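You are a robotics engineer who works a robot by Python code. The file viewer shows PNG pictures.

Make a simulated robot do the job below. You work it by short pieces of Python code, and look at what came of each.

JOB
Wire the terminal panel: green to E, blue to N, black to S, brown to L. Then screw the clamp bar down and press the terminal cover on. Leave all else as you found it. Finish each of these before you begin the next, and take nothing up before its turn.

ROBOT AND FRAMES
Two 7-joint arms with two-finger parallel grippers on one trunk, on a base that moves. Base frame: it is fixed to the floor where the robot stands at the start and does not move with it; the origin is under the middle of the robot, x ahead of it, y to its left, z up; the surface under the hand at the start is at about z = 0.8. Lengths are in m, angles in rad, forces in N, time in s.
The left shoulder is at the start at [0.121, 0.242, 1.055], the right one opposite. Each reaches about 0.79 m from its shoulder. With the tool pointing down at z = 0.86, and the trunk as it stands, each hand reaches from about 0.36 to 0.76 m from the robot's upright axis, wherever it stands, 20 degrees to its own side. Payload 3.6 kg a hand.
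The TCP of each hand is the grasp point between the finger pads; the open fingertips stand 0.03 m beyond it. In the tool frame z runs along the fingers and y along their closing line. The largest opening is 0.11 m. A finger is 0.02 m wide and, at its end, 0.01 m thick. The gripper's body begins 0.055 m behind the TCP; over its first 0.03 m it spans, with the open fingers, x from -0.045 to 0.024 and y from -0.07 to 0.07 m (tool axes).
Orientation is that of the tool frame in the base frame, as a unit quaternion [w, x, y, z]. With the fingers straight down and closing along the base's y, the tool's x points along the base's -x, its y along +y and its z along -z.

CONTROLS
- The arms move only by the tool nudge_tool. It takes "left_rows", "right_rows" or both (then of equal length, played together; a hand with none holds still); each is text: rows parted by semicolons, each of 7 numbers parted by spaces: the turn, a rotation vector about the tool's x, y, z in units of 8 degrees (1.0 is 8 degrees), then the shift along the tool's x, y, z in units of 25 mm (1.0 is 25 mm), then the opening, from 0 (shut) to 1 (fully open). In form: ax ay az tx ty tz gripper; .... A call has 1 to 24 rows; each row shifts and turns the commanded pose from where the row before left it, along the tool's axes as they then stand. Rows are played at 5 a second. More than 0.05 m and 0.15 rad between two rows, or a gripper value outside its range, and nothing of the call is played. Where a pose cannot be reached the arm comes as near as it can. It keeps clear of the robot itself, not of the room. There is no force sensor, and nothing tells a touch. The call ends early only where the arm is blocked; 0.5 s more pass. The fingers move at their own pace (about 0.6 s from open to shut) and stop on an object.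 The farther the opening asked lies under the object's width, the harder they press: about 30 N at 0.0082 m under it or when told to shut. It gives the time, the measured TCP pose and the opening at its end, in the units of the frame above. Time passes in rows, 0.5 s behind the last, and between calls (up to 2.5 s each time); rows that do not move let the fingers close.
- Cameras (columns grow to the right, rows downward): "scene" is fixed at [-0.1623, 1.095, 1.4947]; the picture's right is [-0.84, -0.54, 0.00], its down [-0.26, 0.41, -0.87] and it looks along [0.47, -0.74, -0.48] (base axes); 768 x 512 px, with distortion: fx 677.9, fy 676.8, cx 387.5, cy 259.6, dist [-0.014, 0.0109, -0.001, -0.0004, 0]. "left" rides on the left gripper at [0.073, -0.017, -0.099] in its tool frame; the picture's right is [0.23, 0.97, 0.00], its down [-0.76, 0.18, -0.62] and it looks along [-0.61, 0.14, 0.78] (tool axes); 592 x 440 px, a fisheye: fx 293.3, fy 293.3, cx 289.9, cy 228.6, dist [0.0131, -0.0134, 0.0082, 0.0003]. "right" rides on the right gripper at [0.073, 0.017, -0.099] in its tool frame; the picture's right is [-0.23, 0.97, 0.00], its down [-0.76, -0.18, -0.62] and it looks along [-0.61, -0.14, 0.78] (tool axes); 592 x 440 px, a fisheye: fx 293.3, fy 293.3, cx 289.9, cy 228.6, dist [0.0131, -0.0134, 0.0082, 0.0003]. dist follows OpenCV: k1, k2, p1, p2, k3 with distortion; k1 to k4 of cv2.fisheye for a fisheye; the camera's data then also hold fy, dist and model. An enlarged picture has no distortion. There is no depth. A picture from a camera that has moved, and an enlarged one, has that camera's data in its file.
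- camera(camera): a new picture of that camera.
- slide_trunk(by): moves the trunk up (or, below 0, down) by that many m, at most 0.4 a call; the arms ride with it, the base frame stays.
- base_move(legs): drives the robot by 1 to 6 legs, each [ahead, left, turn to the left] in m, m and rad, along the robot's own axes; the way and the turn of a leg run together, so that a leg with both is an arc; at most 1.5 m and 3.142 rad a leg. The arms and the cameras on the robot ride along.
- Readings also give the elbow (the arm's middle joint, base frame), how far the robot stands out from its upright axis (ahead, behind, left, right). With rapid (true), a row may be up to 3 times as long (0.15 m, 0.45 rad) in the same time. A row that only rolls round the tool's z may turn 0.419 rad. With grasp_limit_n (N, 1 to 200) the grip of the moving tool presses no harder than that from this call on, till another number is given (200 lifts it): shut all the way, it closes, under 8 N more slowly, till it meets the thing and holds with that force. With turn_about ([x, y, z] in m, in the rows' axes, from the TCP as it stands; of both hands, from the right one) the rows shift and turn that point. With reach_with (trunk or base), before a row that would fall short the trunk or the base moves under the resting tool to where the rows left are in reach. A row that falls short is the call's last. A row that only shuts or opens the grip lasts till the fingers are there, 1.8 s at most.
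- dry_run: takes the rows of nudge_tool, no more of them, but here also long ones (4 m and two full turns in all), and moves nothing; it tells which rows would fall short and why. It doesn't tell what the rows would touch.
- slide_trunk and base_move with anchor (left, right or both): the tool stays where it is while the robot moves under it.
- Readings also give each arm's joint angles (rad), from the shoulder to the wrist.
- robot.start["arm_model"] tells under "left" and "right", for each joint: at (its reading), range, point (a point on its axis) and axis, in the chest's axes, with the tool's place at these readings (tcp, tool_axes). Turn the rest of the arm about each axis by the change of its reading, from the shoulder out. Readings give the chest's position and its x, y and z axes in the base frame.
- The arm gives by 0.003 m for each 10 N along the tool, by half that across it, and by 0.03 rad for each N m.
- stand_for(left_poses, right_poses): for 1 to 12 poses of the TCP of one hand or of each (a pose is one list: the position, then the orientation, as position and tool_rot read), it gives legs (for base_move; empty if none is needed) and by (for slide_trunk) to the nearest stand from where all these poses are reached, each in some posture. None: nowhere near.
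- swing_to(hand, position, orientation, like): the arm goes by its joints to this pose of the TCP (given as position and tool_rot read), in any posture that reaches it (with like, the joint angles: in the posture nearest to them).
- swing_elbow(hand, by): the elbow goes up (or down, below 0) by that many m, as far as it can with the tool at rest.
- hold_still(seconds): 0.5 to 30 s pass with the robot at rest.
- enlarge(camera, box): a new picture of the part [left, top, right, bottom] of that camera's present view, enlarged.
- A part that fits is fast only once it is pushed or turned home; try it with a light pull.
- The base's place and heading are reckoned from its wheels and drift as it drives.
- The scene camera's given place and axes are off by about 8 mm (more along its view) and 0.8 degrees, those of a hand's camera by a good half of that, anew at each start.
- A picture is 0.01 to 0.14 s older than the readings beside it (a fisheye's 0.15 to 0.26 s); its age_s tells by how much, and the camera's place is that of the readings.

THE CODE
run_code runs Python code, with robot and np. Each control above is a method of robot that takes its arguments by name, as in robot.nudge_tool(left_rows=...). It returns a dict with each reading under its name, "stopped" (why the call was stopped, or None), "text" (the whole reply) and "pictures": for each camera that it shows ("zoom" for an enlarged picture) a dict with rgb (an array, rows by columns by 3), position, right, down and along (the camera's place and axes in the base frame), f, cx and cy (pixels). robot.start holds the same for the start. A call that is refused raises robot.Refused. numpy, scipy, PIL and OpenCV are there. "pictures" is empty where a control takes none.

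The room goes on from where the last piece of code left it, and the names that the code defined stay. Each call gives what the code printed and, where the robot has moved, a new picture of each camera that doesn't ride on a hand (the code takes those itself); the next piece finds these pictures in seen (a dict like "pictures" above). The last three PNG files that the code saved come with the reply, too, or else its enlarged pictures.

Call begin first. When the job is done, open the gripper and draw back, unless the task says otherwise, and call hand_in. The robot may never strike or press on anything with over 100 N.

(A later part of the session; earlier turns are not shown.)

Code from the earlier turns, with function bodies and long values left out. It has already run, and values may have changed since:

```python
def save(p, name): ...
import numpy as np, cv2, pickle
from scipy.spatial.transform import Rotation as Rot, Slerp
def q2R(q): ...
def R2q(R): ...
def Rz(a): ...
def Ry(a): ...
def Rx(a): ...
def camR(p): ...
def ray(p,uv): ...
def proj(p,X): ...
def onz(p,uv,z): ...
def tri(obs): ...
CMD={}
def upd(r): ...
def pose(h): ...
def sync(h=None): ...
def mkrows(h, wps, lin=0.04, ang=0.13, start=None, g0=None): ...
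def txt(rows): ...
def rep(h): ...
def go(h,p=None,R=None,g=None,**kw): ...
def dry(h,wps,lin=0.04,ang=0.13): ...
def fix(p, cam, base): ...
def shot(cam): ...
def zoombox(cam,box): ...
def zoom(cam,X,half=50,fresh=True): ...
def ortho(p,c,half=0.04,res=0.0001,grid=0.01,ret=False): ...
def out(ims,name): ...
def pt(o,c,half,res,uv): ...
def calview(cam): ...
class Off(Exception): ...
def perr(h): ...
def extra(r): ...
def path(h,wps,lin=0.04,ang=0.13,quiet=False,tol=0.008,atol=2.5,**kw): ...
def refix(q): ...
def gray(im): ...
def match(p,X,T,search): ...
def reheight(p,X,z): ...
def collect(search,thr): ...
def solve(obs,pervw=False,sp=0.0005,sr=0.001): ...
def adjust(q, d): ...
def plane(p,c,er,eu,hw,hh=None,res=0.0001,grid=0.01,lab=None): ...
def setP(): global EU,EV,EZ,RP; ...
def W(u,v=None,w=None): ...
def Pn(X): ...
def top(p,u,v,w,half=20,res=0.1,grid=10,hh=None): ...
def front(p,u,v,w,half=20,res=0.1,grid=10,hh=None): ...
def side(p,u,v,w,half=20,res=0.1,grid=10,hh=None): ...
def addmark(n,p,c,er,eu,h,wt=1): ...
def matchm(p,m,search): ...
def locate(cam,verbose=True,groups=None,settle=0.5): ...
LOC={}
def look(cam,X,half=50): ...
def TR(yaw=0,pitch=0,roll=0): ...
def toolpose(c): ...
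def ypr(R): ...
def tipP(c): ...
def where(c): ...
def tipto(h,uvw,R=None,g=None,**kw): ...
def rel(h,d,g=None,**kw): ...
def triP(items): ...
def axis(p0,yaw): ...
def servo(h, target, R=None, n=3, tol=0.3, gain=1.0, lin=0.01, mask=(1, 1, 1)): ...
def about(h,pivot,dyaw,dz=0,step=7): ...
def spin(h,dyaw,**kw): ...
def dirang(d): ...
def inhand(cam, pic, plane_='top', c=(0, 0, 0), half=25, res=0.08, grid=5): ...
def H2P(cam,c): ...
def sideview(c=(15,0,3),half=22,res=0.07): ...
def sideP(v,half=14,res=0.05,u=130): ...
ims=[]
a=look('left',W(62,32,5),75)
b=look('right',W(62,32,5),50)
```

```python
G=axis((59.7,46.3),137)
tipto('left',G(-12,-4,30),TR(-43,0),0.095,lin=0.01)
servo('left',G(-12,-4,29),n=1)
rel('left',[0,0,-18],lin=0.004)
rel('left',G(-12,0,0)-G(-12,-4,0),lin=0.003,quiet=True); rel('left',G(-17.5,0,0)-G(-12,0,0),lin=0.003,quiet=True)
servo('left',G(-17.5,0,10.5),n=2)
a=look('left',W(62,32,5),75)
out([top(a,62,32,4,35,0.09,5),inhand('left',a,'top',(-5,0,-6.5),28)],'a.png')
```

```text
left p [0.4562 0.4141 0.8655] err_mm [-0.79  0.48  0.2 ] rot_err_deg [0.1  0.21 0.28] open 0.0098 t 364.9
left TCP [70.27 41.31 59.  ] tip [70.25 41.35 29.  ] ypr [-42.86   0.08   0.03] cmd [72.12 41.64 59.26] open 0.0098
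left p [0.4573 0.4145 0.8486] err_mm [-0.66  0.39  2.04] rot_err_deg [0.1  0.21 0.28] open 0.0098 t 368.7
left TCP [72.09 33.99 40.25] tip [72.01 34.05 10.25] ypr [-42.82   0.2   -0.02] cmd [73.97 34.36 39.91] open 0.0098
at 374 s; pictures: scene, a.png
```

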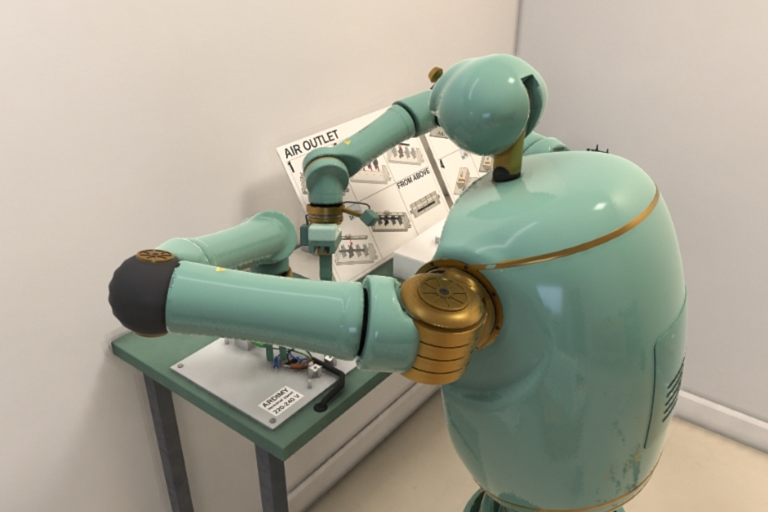

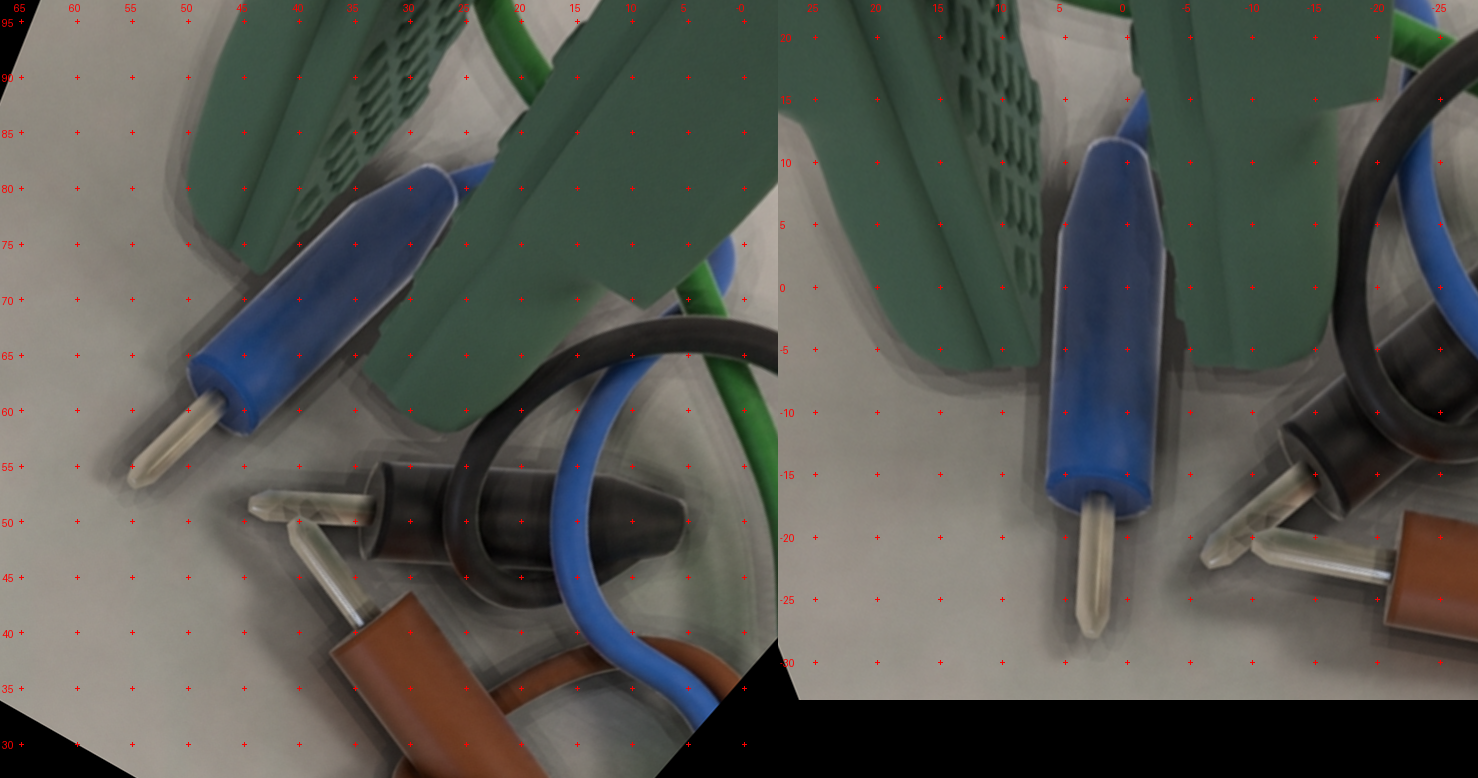

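```python
t=H2P('left',(0,1.6,0)); go('left',None,TR(-45,0),quiet=True)
servo('left',t,n=2,lin=0.003,tol=0.25)
rel('left',[0,0,-8.5],lin=0.002)
servo('left',[t[0],t[1],0.6],n=1,lin=0.003,mask=(0,0,1))
a=look('left',W(66,38,5),65); i1=inhand('left',a,'top',(-5,0,3.4),28)
go('left',None,None,0.0)
locate('left'); where('left')
a=look('left',W(66,38,5),65); i2=inhand('left',a,'top',(-5,0,3.4),28)
out([i1,i2],'a.png')
```

```text
left TCP [73.96 35.64 40.66] tip [73.85 35.73 10.66] ypr [-44.82   0.28  -0.03] cmd [75.02 35.73 40.86] open 0.0098
left p [0.4595 0.4077 0.8386] err_mm [-0.73 -0.23  0.94] rot_err_deg [0.26 0.   0.23] open 0.0098 t 381.5
left TCP [73.44 35.51 29.5 ] tip [73.35 35.53 -0.5 ] ypr [-44.82   0.14  -0.1 ] cmd [75.02 35.73 30.25] open 0.0098
left p [0.4595 0.4077 0.8359] err_mm [-0.73 -0.23  0.35] rot_err_deg [0.26 0.   0.23] open 0.0069 t 384.7
loc left ['W1', 'W2', 'pR', 'pL'] d [0.05 0.83 0.03] [-0.01  0.01 -0.02] rms 0.01
left TCP [73.44 34.85 29.75] tip [73.38 34.93 -0.25] ypr [-44.9    0.19   0.01] cmd [75.02 35.73 30.25] open 0.0069
at 386 s; pictures: scene, a.png
```

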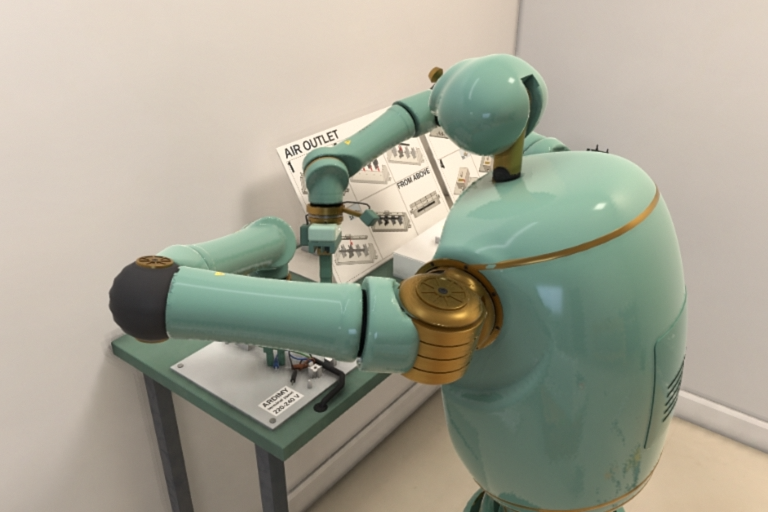

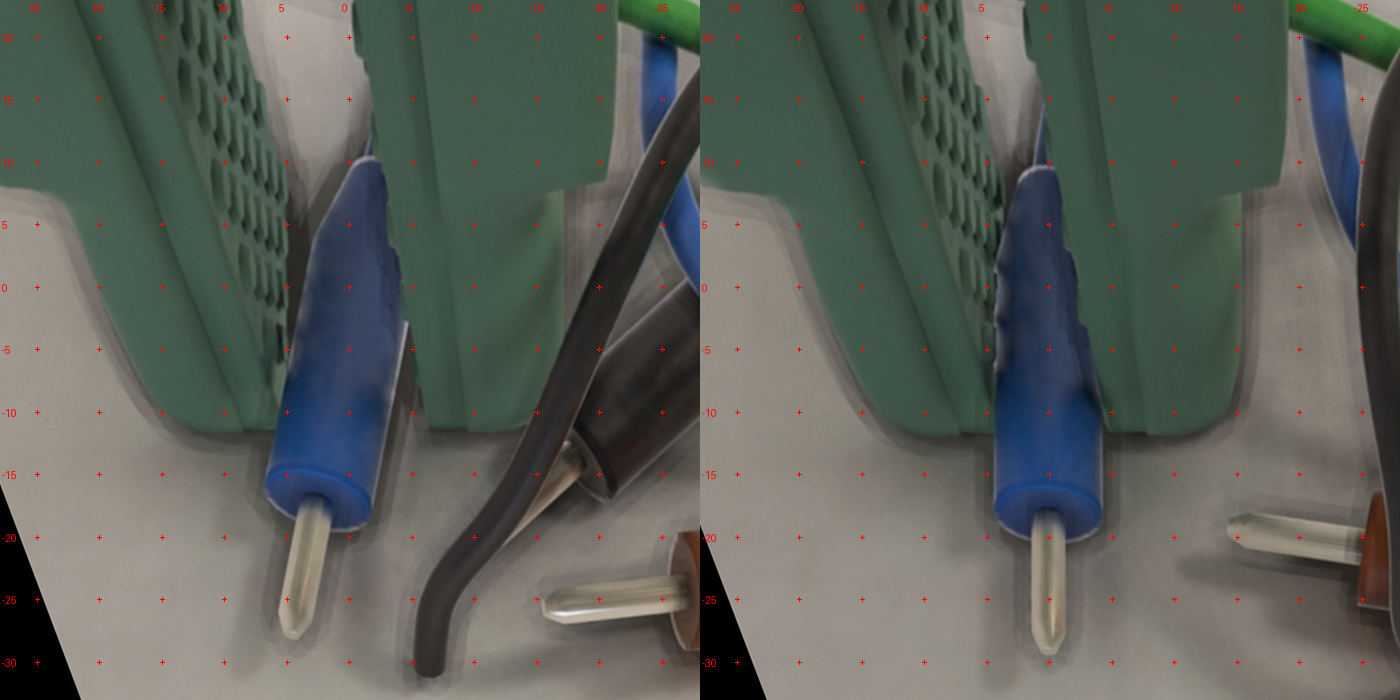

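```python
locate('left'); a=look('left',W(45,35,5),130); locate('right'); b=look('right',W(45,30,5),70)
out([top(a,45,35,4,62,0.14,10),top(b,45,35,4,62,0.14,10)],'a.png')
r=robot.enlarge(camera='scene',box=[250,335,345,400]); save(r['pictures']['zoom'],'b.png')
```

```text
loc left ['W1', 'W2', 'pR', 'pL'] d [0.03 0.82 0.01] [-0.01  0.01 -0.02] rms 0.01
loc right ['W1', 'E', 'N', 'S', 'L', 'pR', 'pL'] d [-0.63  0.93  0.86] [-0.01 -0.02  0.01] rms 0.02
at 391 s; pictures: scene, a.png, b.png
```

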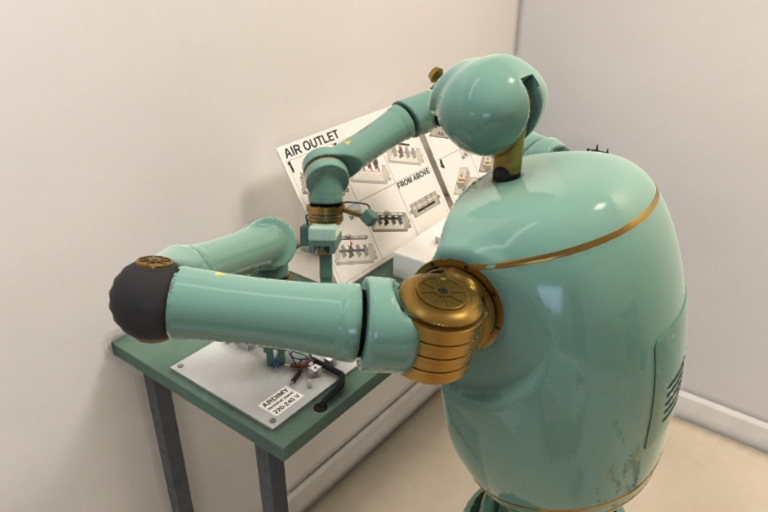

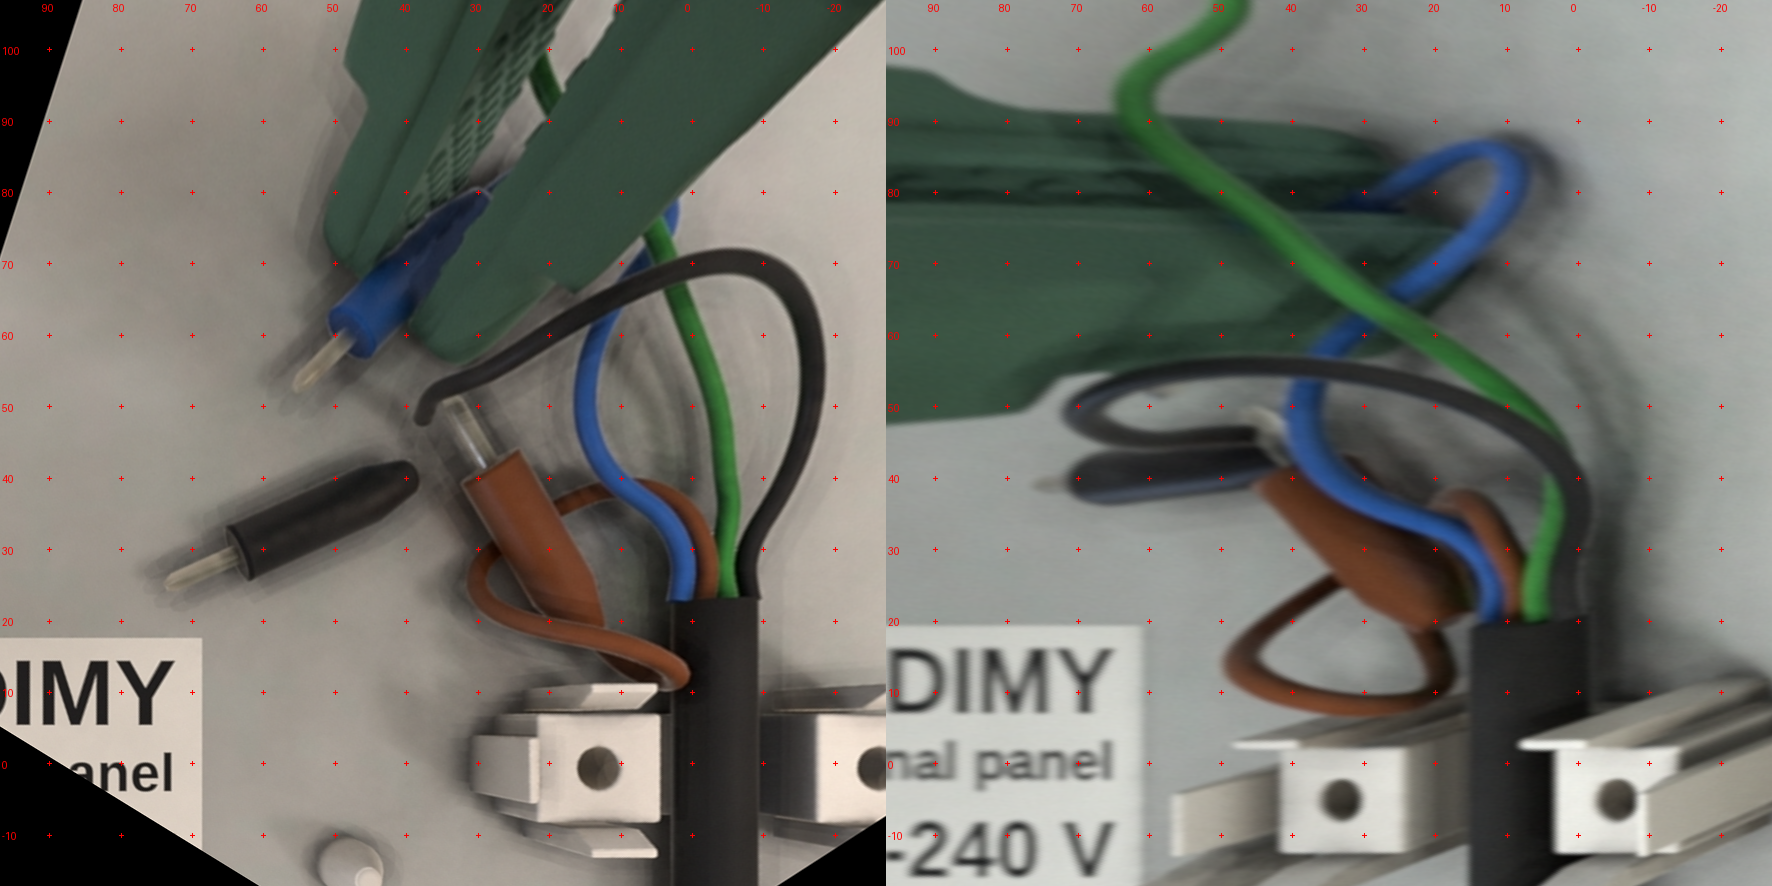

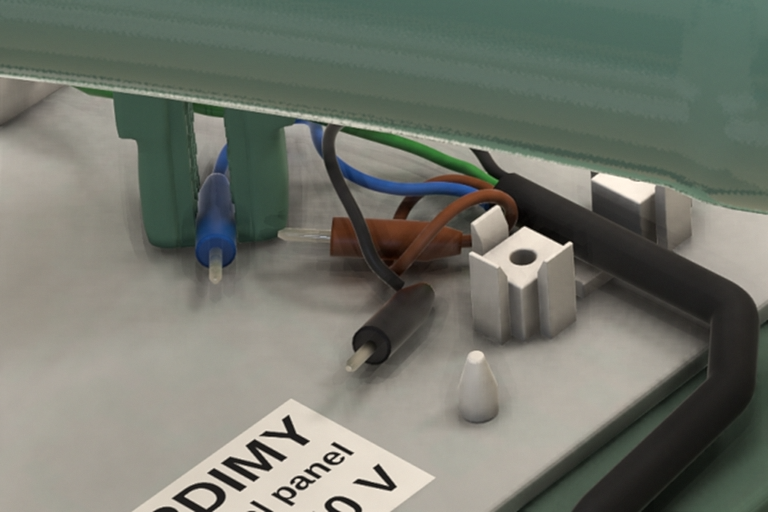

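```python
upd(robot.hold_still(seconds=2))
locate('left'); a=look('left',W(42,42,5),50); locate('right'); b=look('right',W(42,42,5),50)
out([top(a,42,45,4,28,0.08,5),top(b,42,45,4,28,0.08,5)],'a.png')
r=robot.enlarge(camera='scene',box=[275,350,320,390]); save(r['pictures']['zoom'],'b.png')
```

```text
loc left ['W1', 'W2', 'pR', 'pL'] d [0.03 0.81 0.02] [-0.01  0.01 -0.02] rms 0.01
loc right ['W1', 'E', 'N', 'S', 'L', 'pR', 'pL'] d [-0.67  0.98  0.79] [-0.02 -0.01 -0.  ] rms 0.02
at 397 s; pictures: scene, a.png, b.png
```

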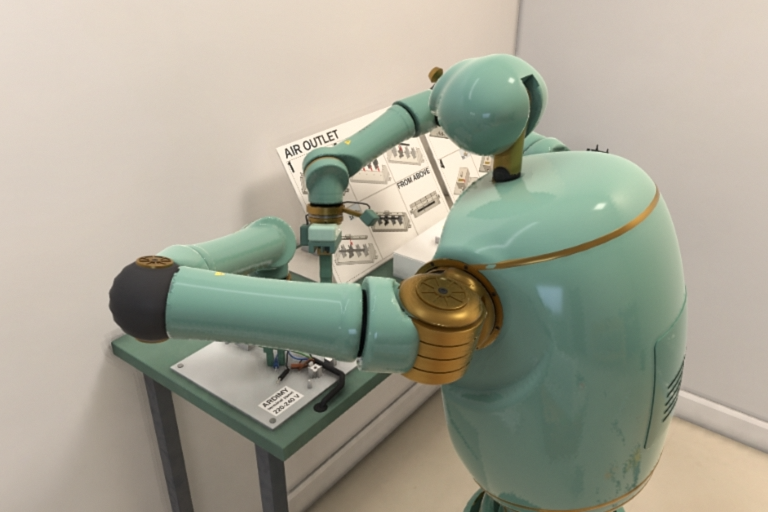

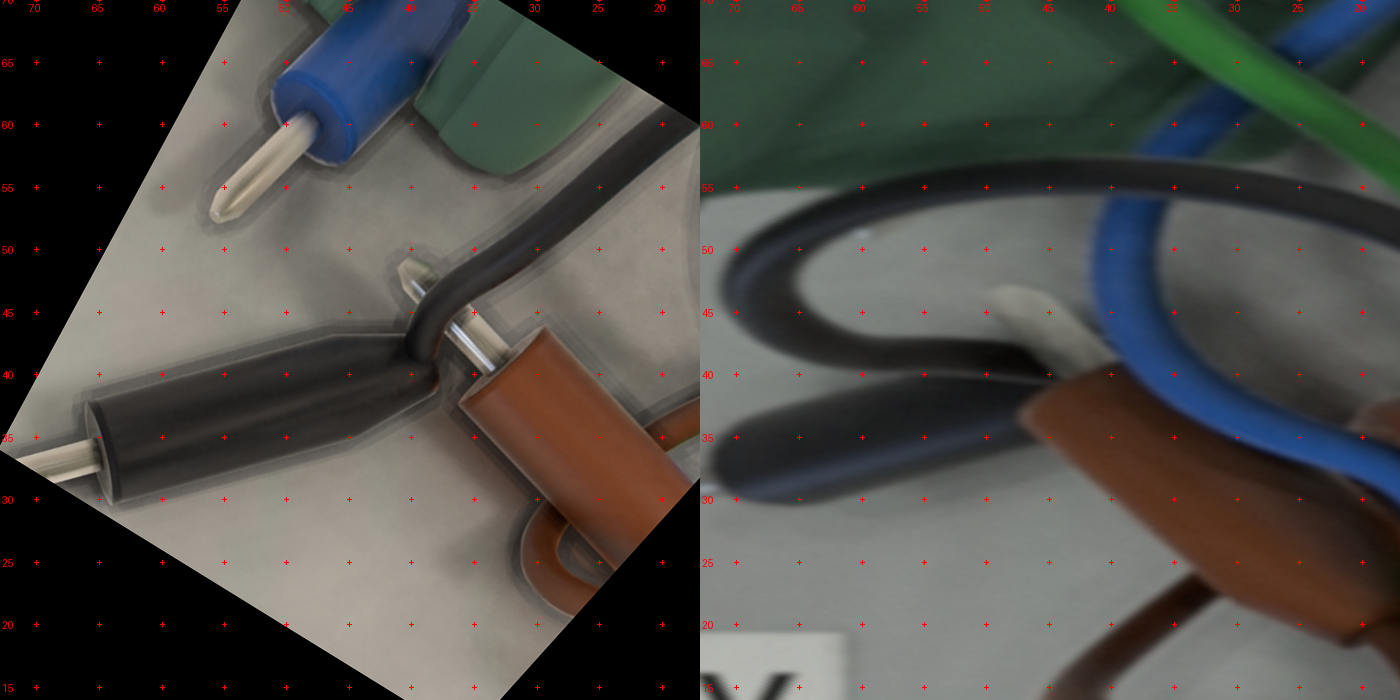

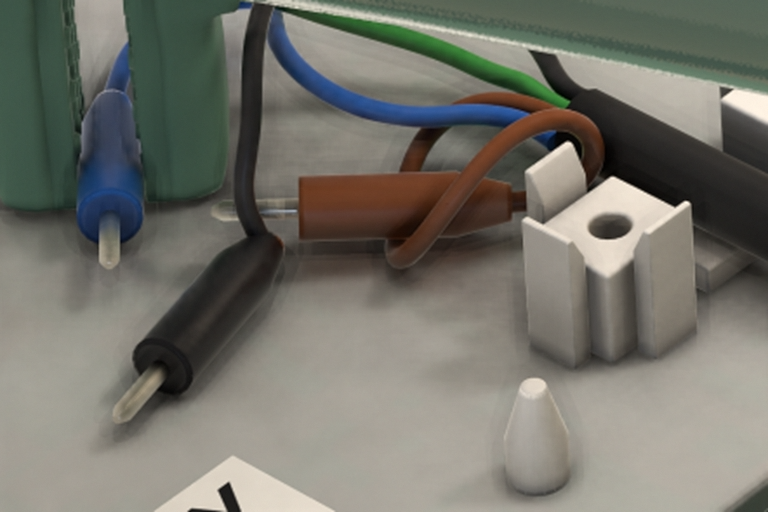

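```python
go('right',W(110,-180,64),TR(35,0,15))
rel('left',[0,0,4],lin=0.002,quiet=True)
tipto('left',[80,62,10],TR(-55,0),lin=0.005)
tipto('left',[88,68,30],TR(-100,0),lin=0.005,ang=0.1)
locate('left'); a=look('left',W(65,30,15),110); locate('right'); b=look('right',W(65,30,15),70)
out([top(a,65,30,15,62,0.14,10),top(b,65,30,15,62,0.14,10)],'a.png')
```

```text
right p [0.473  0.1885 0.8713] err_mm [ 0.73 -1.22  2.  ] rot_err_deg [-0.   -0.16 -0.22] open 0.0001 t 397.2
left p [0.4674 0.4332 0.8451] err_mm [-0.55 -0.33 -0.2 ] rot_err_deg [0.16 0.04 0.12] open 0.0069 t 399.5
left p [0.4749 0.4393 0.8661] err_mm [-1.63  0.65  0.8 ] rot_err_deg [0.25 0.05 0.36] open 0.0069 t 401.5
loc left ['A1', 'A2', 'E', 'N', 'S', 'pR', 'pL'] d [-0.3  -0.06 -0.91] [-0.02 -0.01 -0.01] rms 0.02
loc right ['W1', 'W2', 'E', 'N', 'S', 'L', 'pR', 'pL'] d [-0.57  0.07  0.78] [-0.1  -0.   -0.02] rms 0.05
at 403 s; pictures: scene, a.png
```

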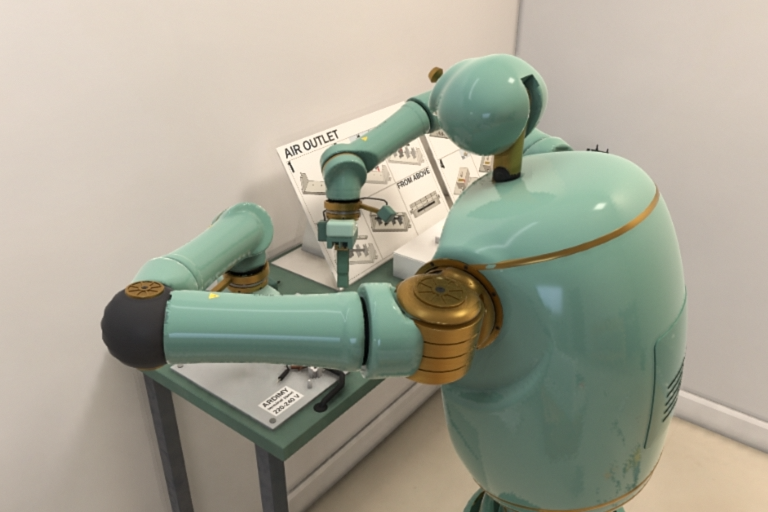

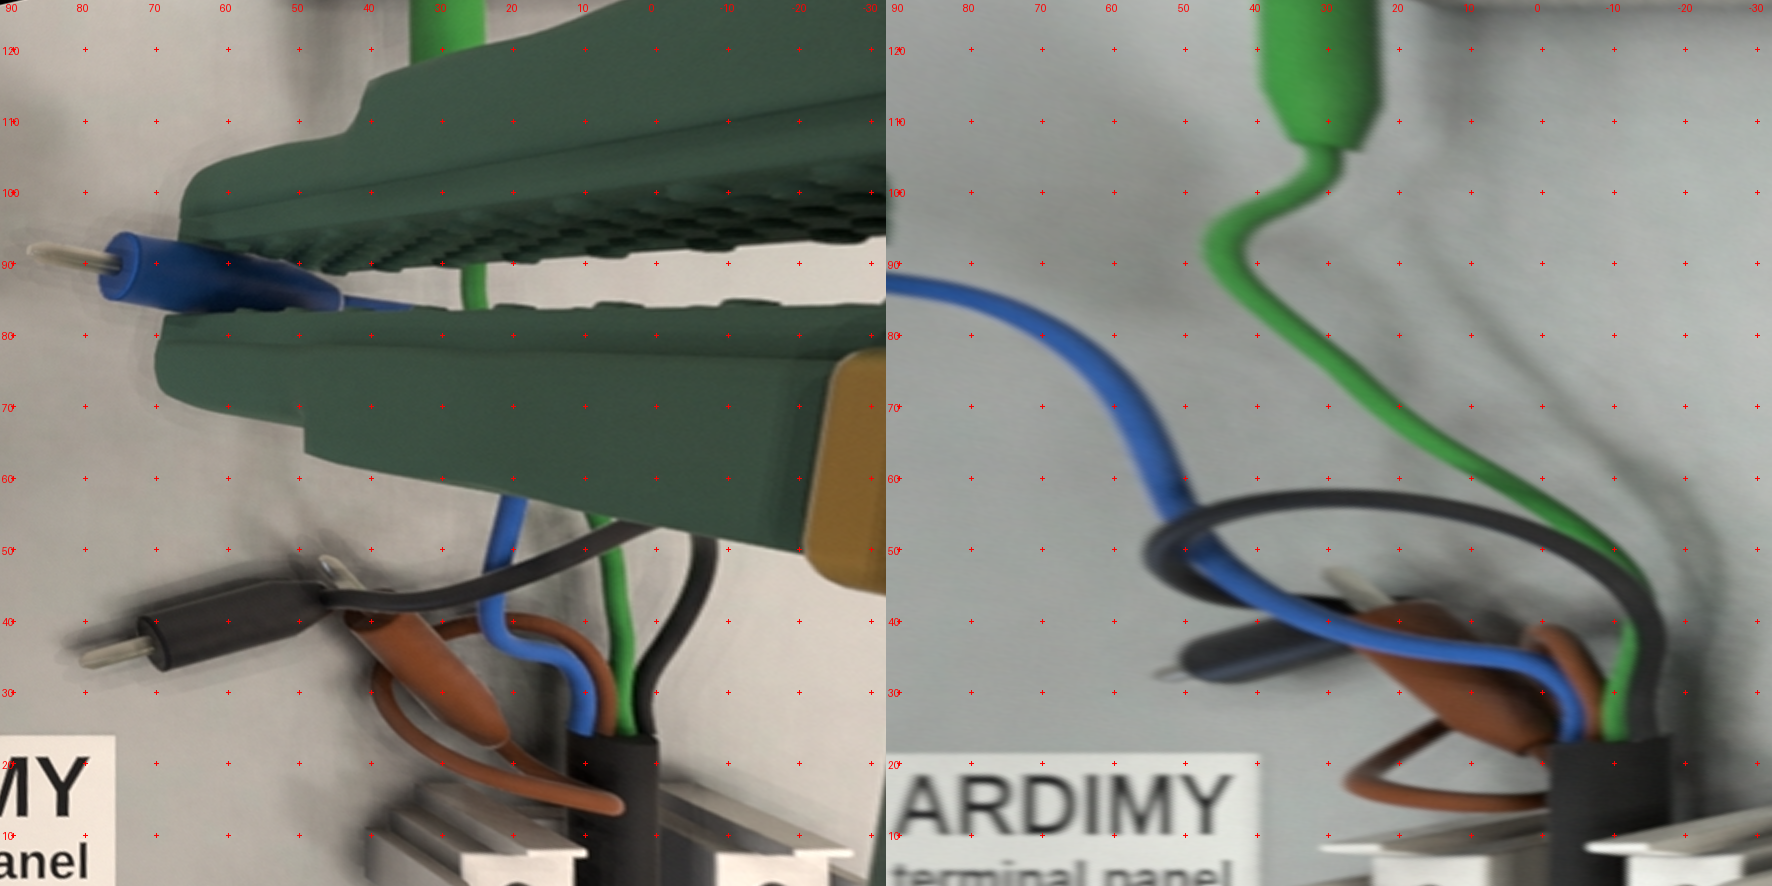

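```python
tipto('left',[94,48,30],TR(-150,0),lin=0.005,ang=0.1)
tipto('left',[97,10.1,28],TR(-180,0),lin=0.005,ang=0.1)
tipto('left',[97,10.1,12],lin=0.004)
servo('left',[97,10.1,12],n=2,lin=0.003); locate('left'); locate('right')
a=look('left',W(H2P('left',(-20,0,4))),60); b=look('right',W(H2P('left',(-20,0,3))),50)
out([inhand('left',a,'top',(-20,0,4),24,0.07),side(b,118,10.1,16,24,0.07,5)],'a.png')
out([LOC['left'],LOC['right']],'b.png'); print(Pn(a['position']),Pn(b['position']))
```

```text
left p [0.4796 0.4182 0.867 ] err_mm [-0.79  0.07  1.7 ] rot_err_deg [ 0.22  0.05 -0.16] open 0.0069 t 405.2
left p [0.478  0.3805 0.8638] err_mm [-1.38  0.37  0.5 ] rot_err_deg [0.13 0.22 0.32] open 0.0069 t 407.3
left p [0.4782 0.3797 0.8479] err_mm [-1.18 -0.43  0.6 ] rot_err_deg [0.13 0.22 0.32] open 0.0069 t 408.4
left TCP [97.4   9.97 42.12] tip [97.23 10.03 12.12] ypr [-179.72   -0.33   -0.11] cmd [99.62 11.42 41.97] open 0.0069
loc left ['W1', 'A1', 'A2', 'E', 'N', 'S', 'L'] d [-0.45  0.2   0.28] [-0.11  0.   -0.1 ] rms 0.01
loc right ['W1', 'W2', 'E', 'N', 'S', 'L', 'pR', 'pL'] d [-0.61  0.05  0.79] [-0.11 -0.   -0.03] rms 0.05
[176.3689  27.5884 140.4621] [  56.207  -233.238   156.6815]
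at 415 s; pictures: scene, a.png, b.png
```

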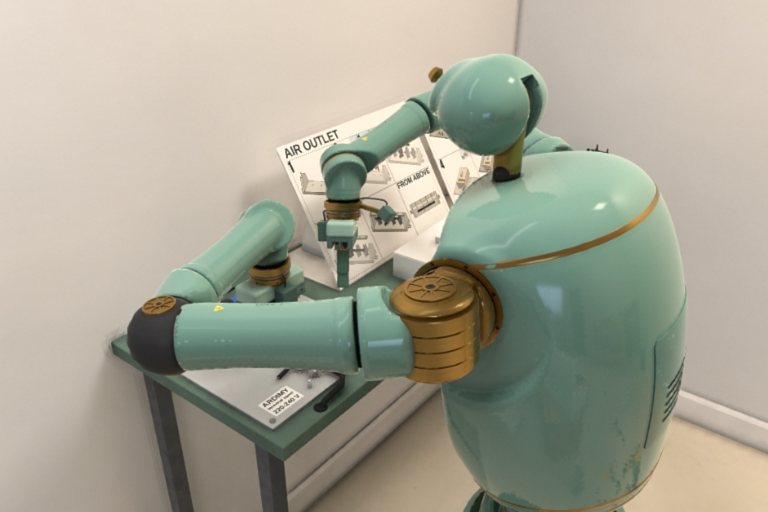

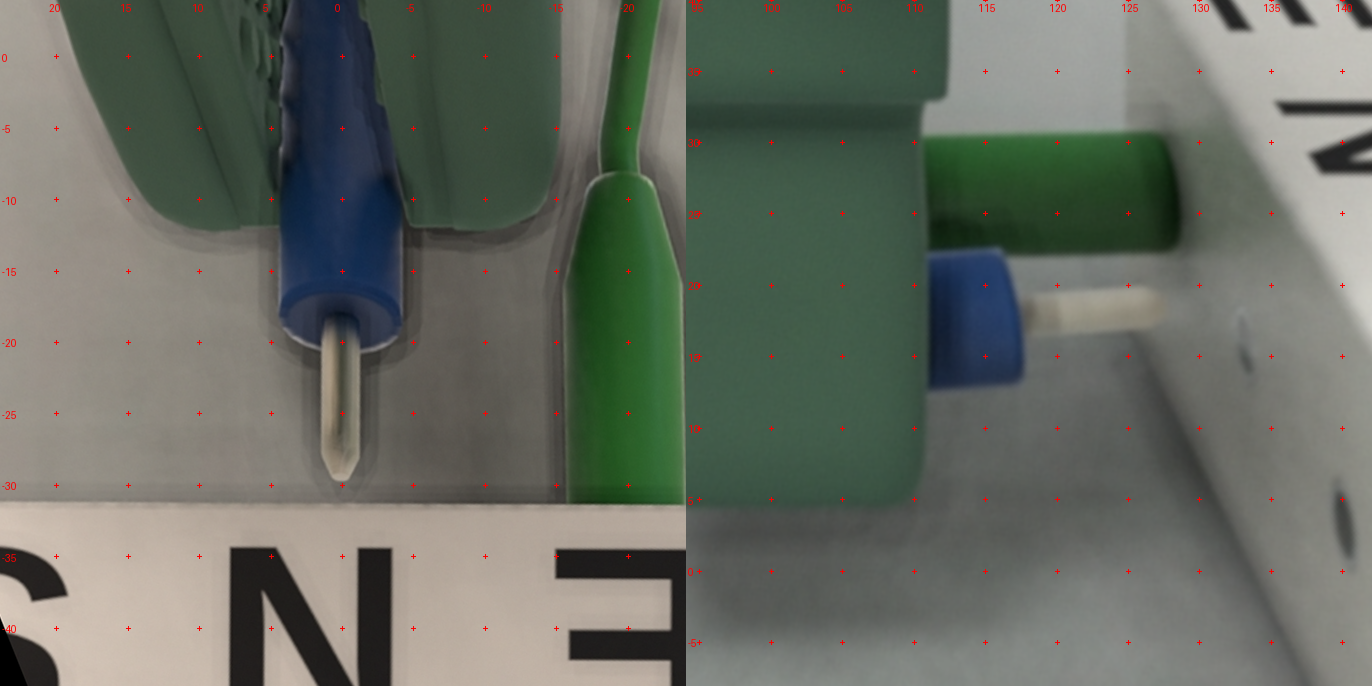

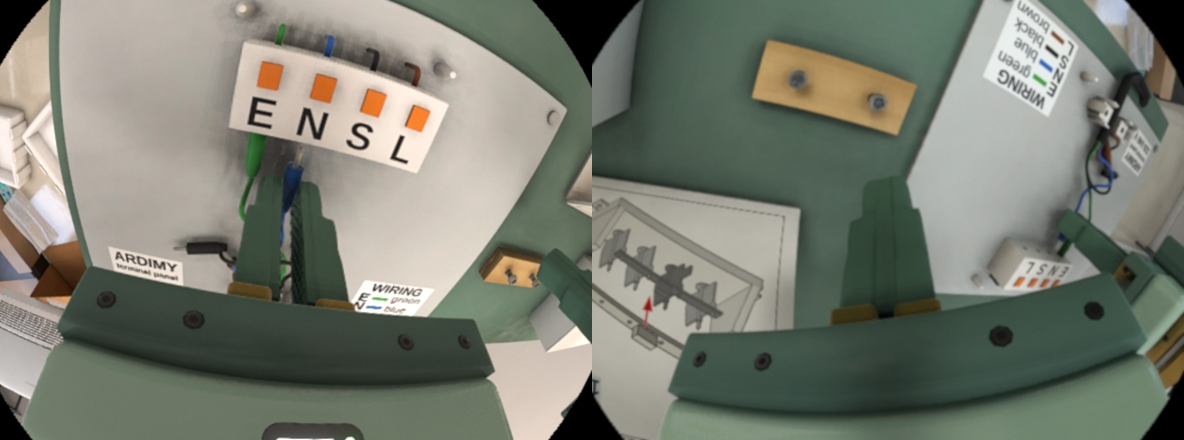

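```python
HELD={}
def setheld(h,tip,dirv):
    p,R=toolpose(h); d=RP@np.array(dirv,float); HELD[h]=(R.T@(W(tip)-p),R.T@d/np.linalg.norm(d))
def heldnow(h):
    p,R=toolpose(h); return Pn(p+R@HELD[h][0]), RP.T@R@HELD[h][1]
def align(a,b):
    a=a/np.linalg.norm(a); b=np.array(b,float)/np.linalg.norm(b); c=np.cross(a,b); s=np.linalg.norm(c)
    return np.eye(3) if s<1e-9 else Rot.from_rotvec(c/s*np.arctan2(s,a@b)).as_matrix()
def hservo(h,target,dirv=None,n=3,tol=0.2,mask=(1,1,1),lin=0.003,atol=0.5):
    for i in range(n+1):
        locate(h,verbose=False); t,d=heldnow(h); e=(np.array(target)-t)*mask
        Q=np.eye(3) if dirv is None else RP@align(d,dirv)@RP.T
        ang=np.degrees(np.linalg.norm(Rot.from_matrix(Q).as_rotvec()))
        if ang<atol: Q=np.eye(3)
        if (np.abs(e).max()<tol and ang<atol) or i==n: break
        p,R=CMD[h]; c=p+R@HELD[h][0]; R1=Q@R
        go(h,c+RP@np.clip(e,-8,8)*1e-3-R1@HELD[h][0],R1,quiet=True,lin=lin,ang=0.04)
    print('held',t.round(2),'dir',d.round(3),'cmd-act',(Pn(CMD[h][0])-Pn(toolpose(h)[0])).round(2))
    return t
setheld('left',[127.7,9.85,18.4],[1,0,0.06])
hservo('left',[130.5,10.1,16.0],[1,0,0],n=4,mask=(1,1,1),tol=0.25)
out(sideP(10.1,14,0.05,126),'a.png')
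```

```text
held [130.09  11.11  16.63] dir [1.    0.    0.007] cmd-act [ 2.15  0.31 -0.3 ]
at 425 s; pictures: scene, a.png
```

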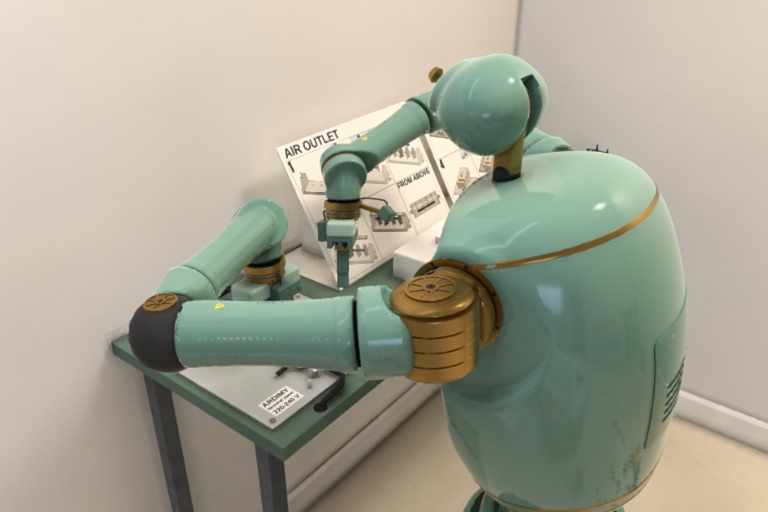

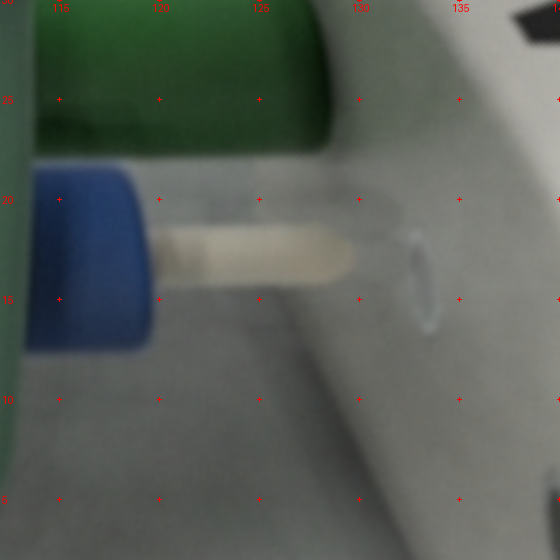

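```python
def hservo(h,target,dirv=None,n=6,tol=0.25,mask=(1,1,1),lin=0.003,atol=0.7,gain=0.55,show=True):
    hist=[]
    for i in range(n+1):
        locate(h,verbose=False); t,d=heldnow(h); e=(np.array(target)-t)*mask; hist.append(e.round(2).tolist())
        Q=np.eye(3) if dirv is None else RP@align(d,dirv)@RP.T
        ang=np.degrees(np.linalg.norm(Rot.from_matrix(Q).as_rotvec()))
        if ang<atol: Q=np.eye(3)
        if (np.abs(e).max()<tol and ang<atol) or i==n: break
        e=np.where(np.abs(e)>1.5,e*0.9,np.where(np.abs(e)>tol*0.6,e*gain,0))
        p,R=CMD[h]; c=p+R@HELD[h][0]; R1=Q@R
        go(h,c+RP@np.clip(e,-8,8)*1e-3-R1@HELD[h][0],R1,quiet=True,lin=lin,ang=0.04)
    if show: print(hist)
    print('held',t.round(2),'dir',d.round(3),'cmd-act',(Pn(CMD[h][0])-Pn(toolpose(h)[0])).round(2))
    return t
hservo('left',[131,10.1,16.0],[1,0,0],mask=(0.3,1,1))
out(sideP(10.1,14,0.05,126),'a.png')
```

```text
[[0.28, -0.87, -0.6], [0.28, -0.88, -0.6], [0.36, 0.02, 0.39], [0.41, 0.61, -0.06], [0.02, 0.46, 0.13], [0.03, 0.44, 0.14], [0.03, -0.49, -0.3]]
held [130.91  10.59  16.3 ] dir [ 1.    -0.     0.007] cmd-act [ 2.08  0.68 -0.41]
at 432 s; pictures: scene, a.png
```

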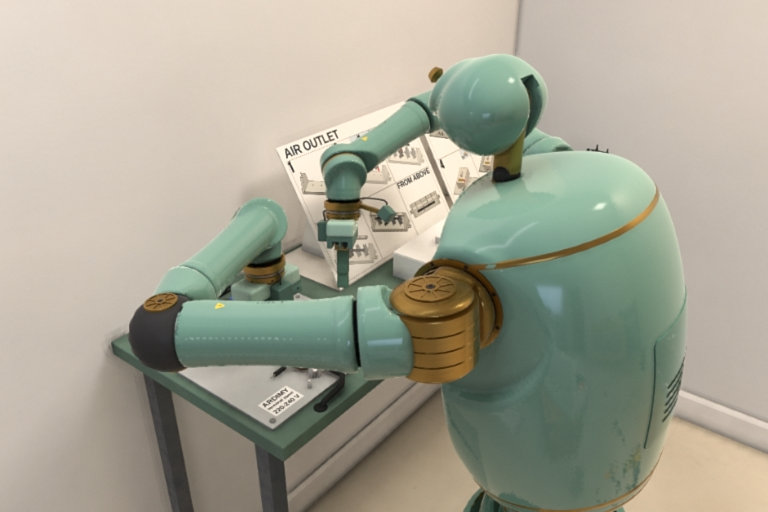

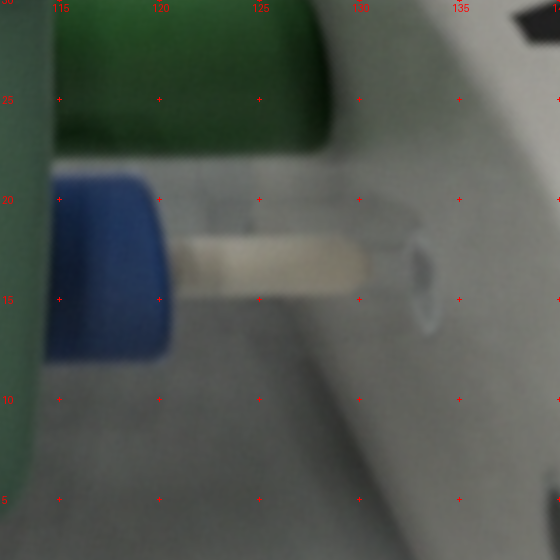

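```python
def pushstep(dd,v,dv=0,dw=0):
    rel('left',[dd,dv,dw],lin=0.001,quiet=True); locate('left',verbose=False); t,d=heldnow('left')
    print('tip',t.round(2),'cmd-act',(Pn(CMD['left'][0])-Pn(toolpose('left')[0])).round(2))
    return sideP(v,12,0.05,128)
ims=[pushstep(5,10.1,-0.3,-0.2),pushstep(4,10.1),pushstep(4,10.1)]
out(ims,'a.png')
```

```text
tip [134.49   9.98  16.2 ] cmd-act [ 3.44  0.91 -0.57]
tip [138.42   9.93  16.13] cmd-act [ 3.57  1.13 -0.42]
tip [140.69   9.86  16.03] cmd-act [ 5.13  1.19 -0.52]
at 437 s; pictures: scene, a.png
```

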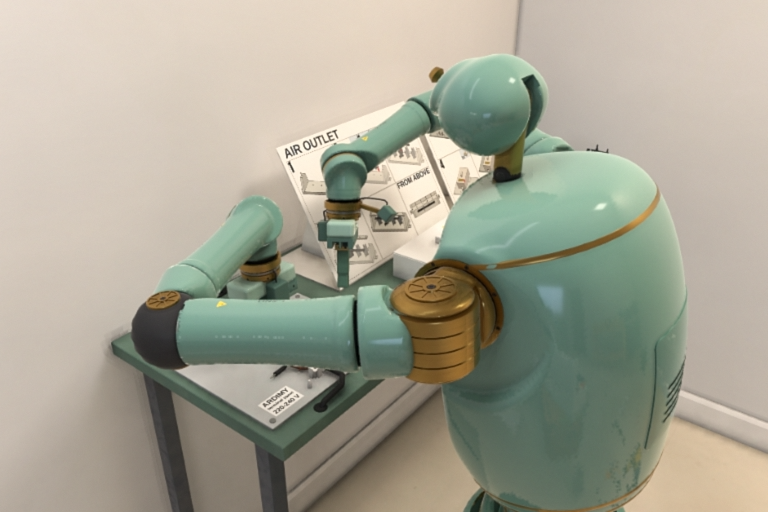

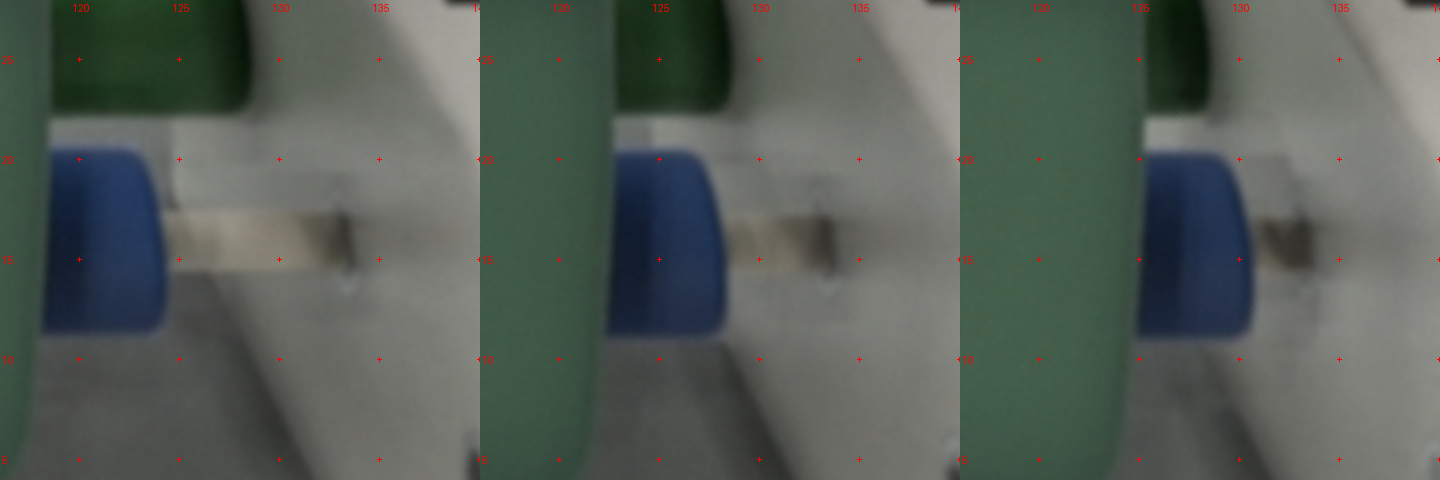

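```python
ims=[pushstep(3.2,10.1),pushstep(1.6,10.1),pushstep(1.3,10.1)]
out(ims,'a.png')
```

```text
tip [144.68   9.87  16.04] cmd-act [ 4.41  1.13 -0.46]
tip [144.62   9.86  15.87] cmd-act [ 5.93  1.04 -0.45]
tip [144.62   9.86  15.86] cmd-act [ 7.22  1.03 -0.45]
at 441 s; pictures: scene, a.png
```

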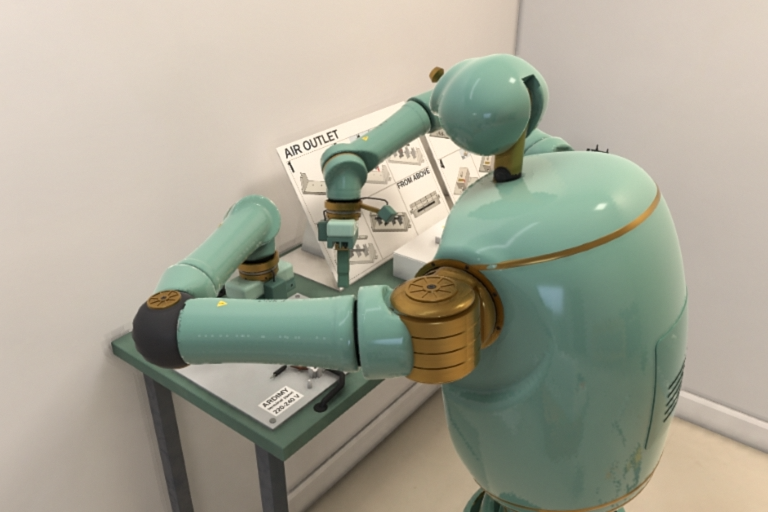

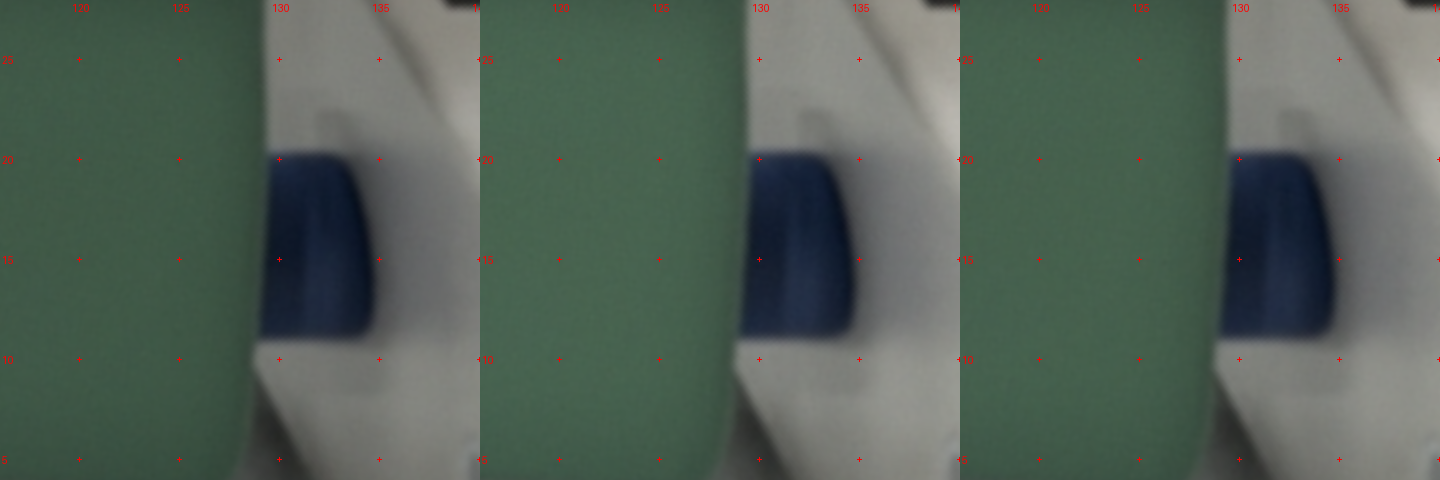

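```python
ims=[pushstep(-4.5,10.1),pushstep(-2.3,10.1)]
rel('left',[3.5,0,0],lin=0.002,quiet=True); rel('left',[-1.5,0,0],lin=0.002,quiet=True)
go('left',None,None,0.093); rel('left',[0,0,32],lin=0.005)
locate('left'); a=look('left',W(110,15,16),70)
out(ims+[top(a,110,15,16,30,0.12,10)],'a.png')
tipto('left',[60,50,50],TR(-180,0)); 
locate('left'); a=look('left',W(50,25,5),125); locate('right'); b=look('right',W(50,25,5),70)
out([top(a,55,25,4,62,0.14,10),top(b,55,25,4,62,0.14,10)],'b.png')
```

```text
tip [144.69   9.91  16.04] cmd-act [ 2.84  1.05 -0.41]
tip [144.72   9.9   16.2 ] cmd-act [ 0.73  1.14 -0.31]
left p [0.4991 0.3778 0.8471] err_mm [-1.53 -1.09  0.89] rot_err_deg [ 0.05 -0.14  0.31] open 0.0098 t 445.3
left p [0.4987 0.3781 0.881 ] err_mm [-1.93 -0.79  2.79] rot_err_deg [ 0.05 -0.02  0.2 ] open 0.0098 t 447.0
loc left ['W1', 'W2', 'A1', 'A2', 'E', 'N', 'S', 'L'] d [-0.24  0.69  1.13] [-0.09 -0.12  0.07] rms 0.03
left p [0.4441 0.4242 0.8885] err_mm [-2.69  0.49  3.2 ] rot_err_deg [ 0.22 -0.13  0.32] open 0.0098 t 448.4
loc left ['W1', 'W2', 'A1', 'A2', 'E', 'N', 'S', 'L', 'pR'] d [ 0.18  0.38 -1.14] [-0.   -0.02  0.02] rms 0.02
loc right ['W1', 'W2', 'E', 'N', 'S', 'L', 'pR', 'pL'] d [-0.45 -0.35 -0.05] [ 0.02 -0.05 -0.01] rms 0.04
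at 449 s; pictures: scene, a.png, b.png
```

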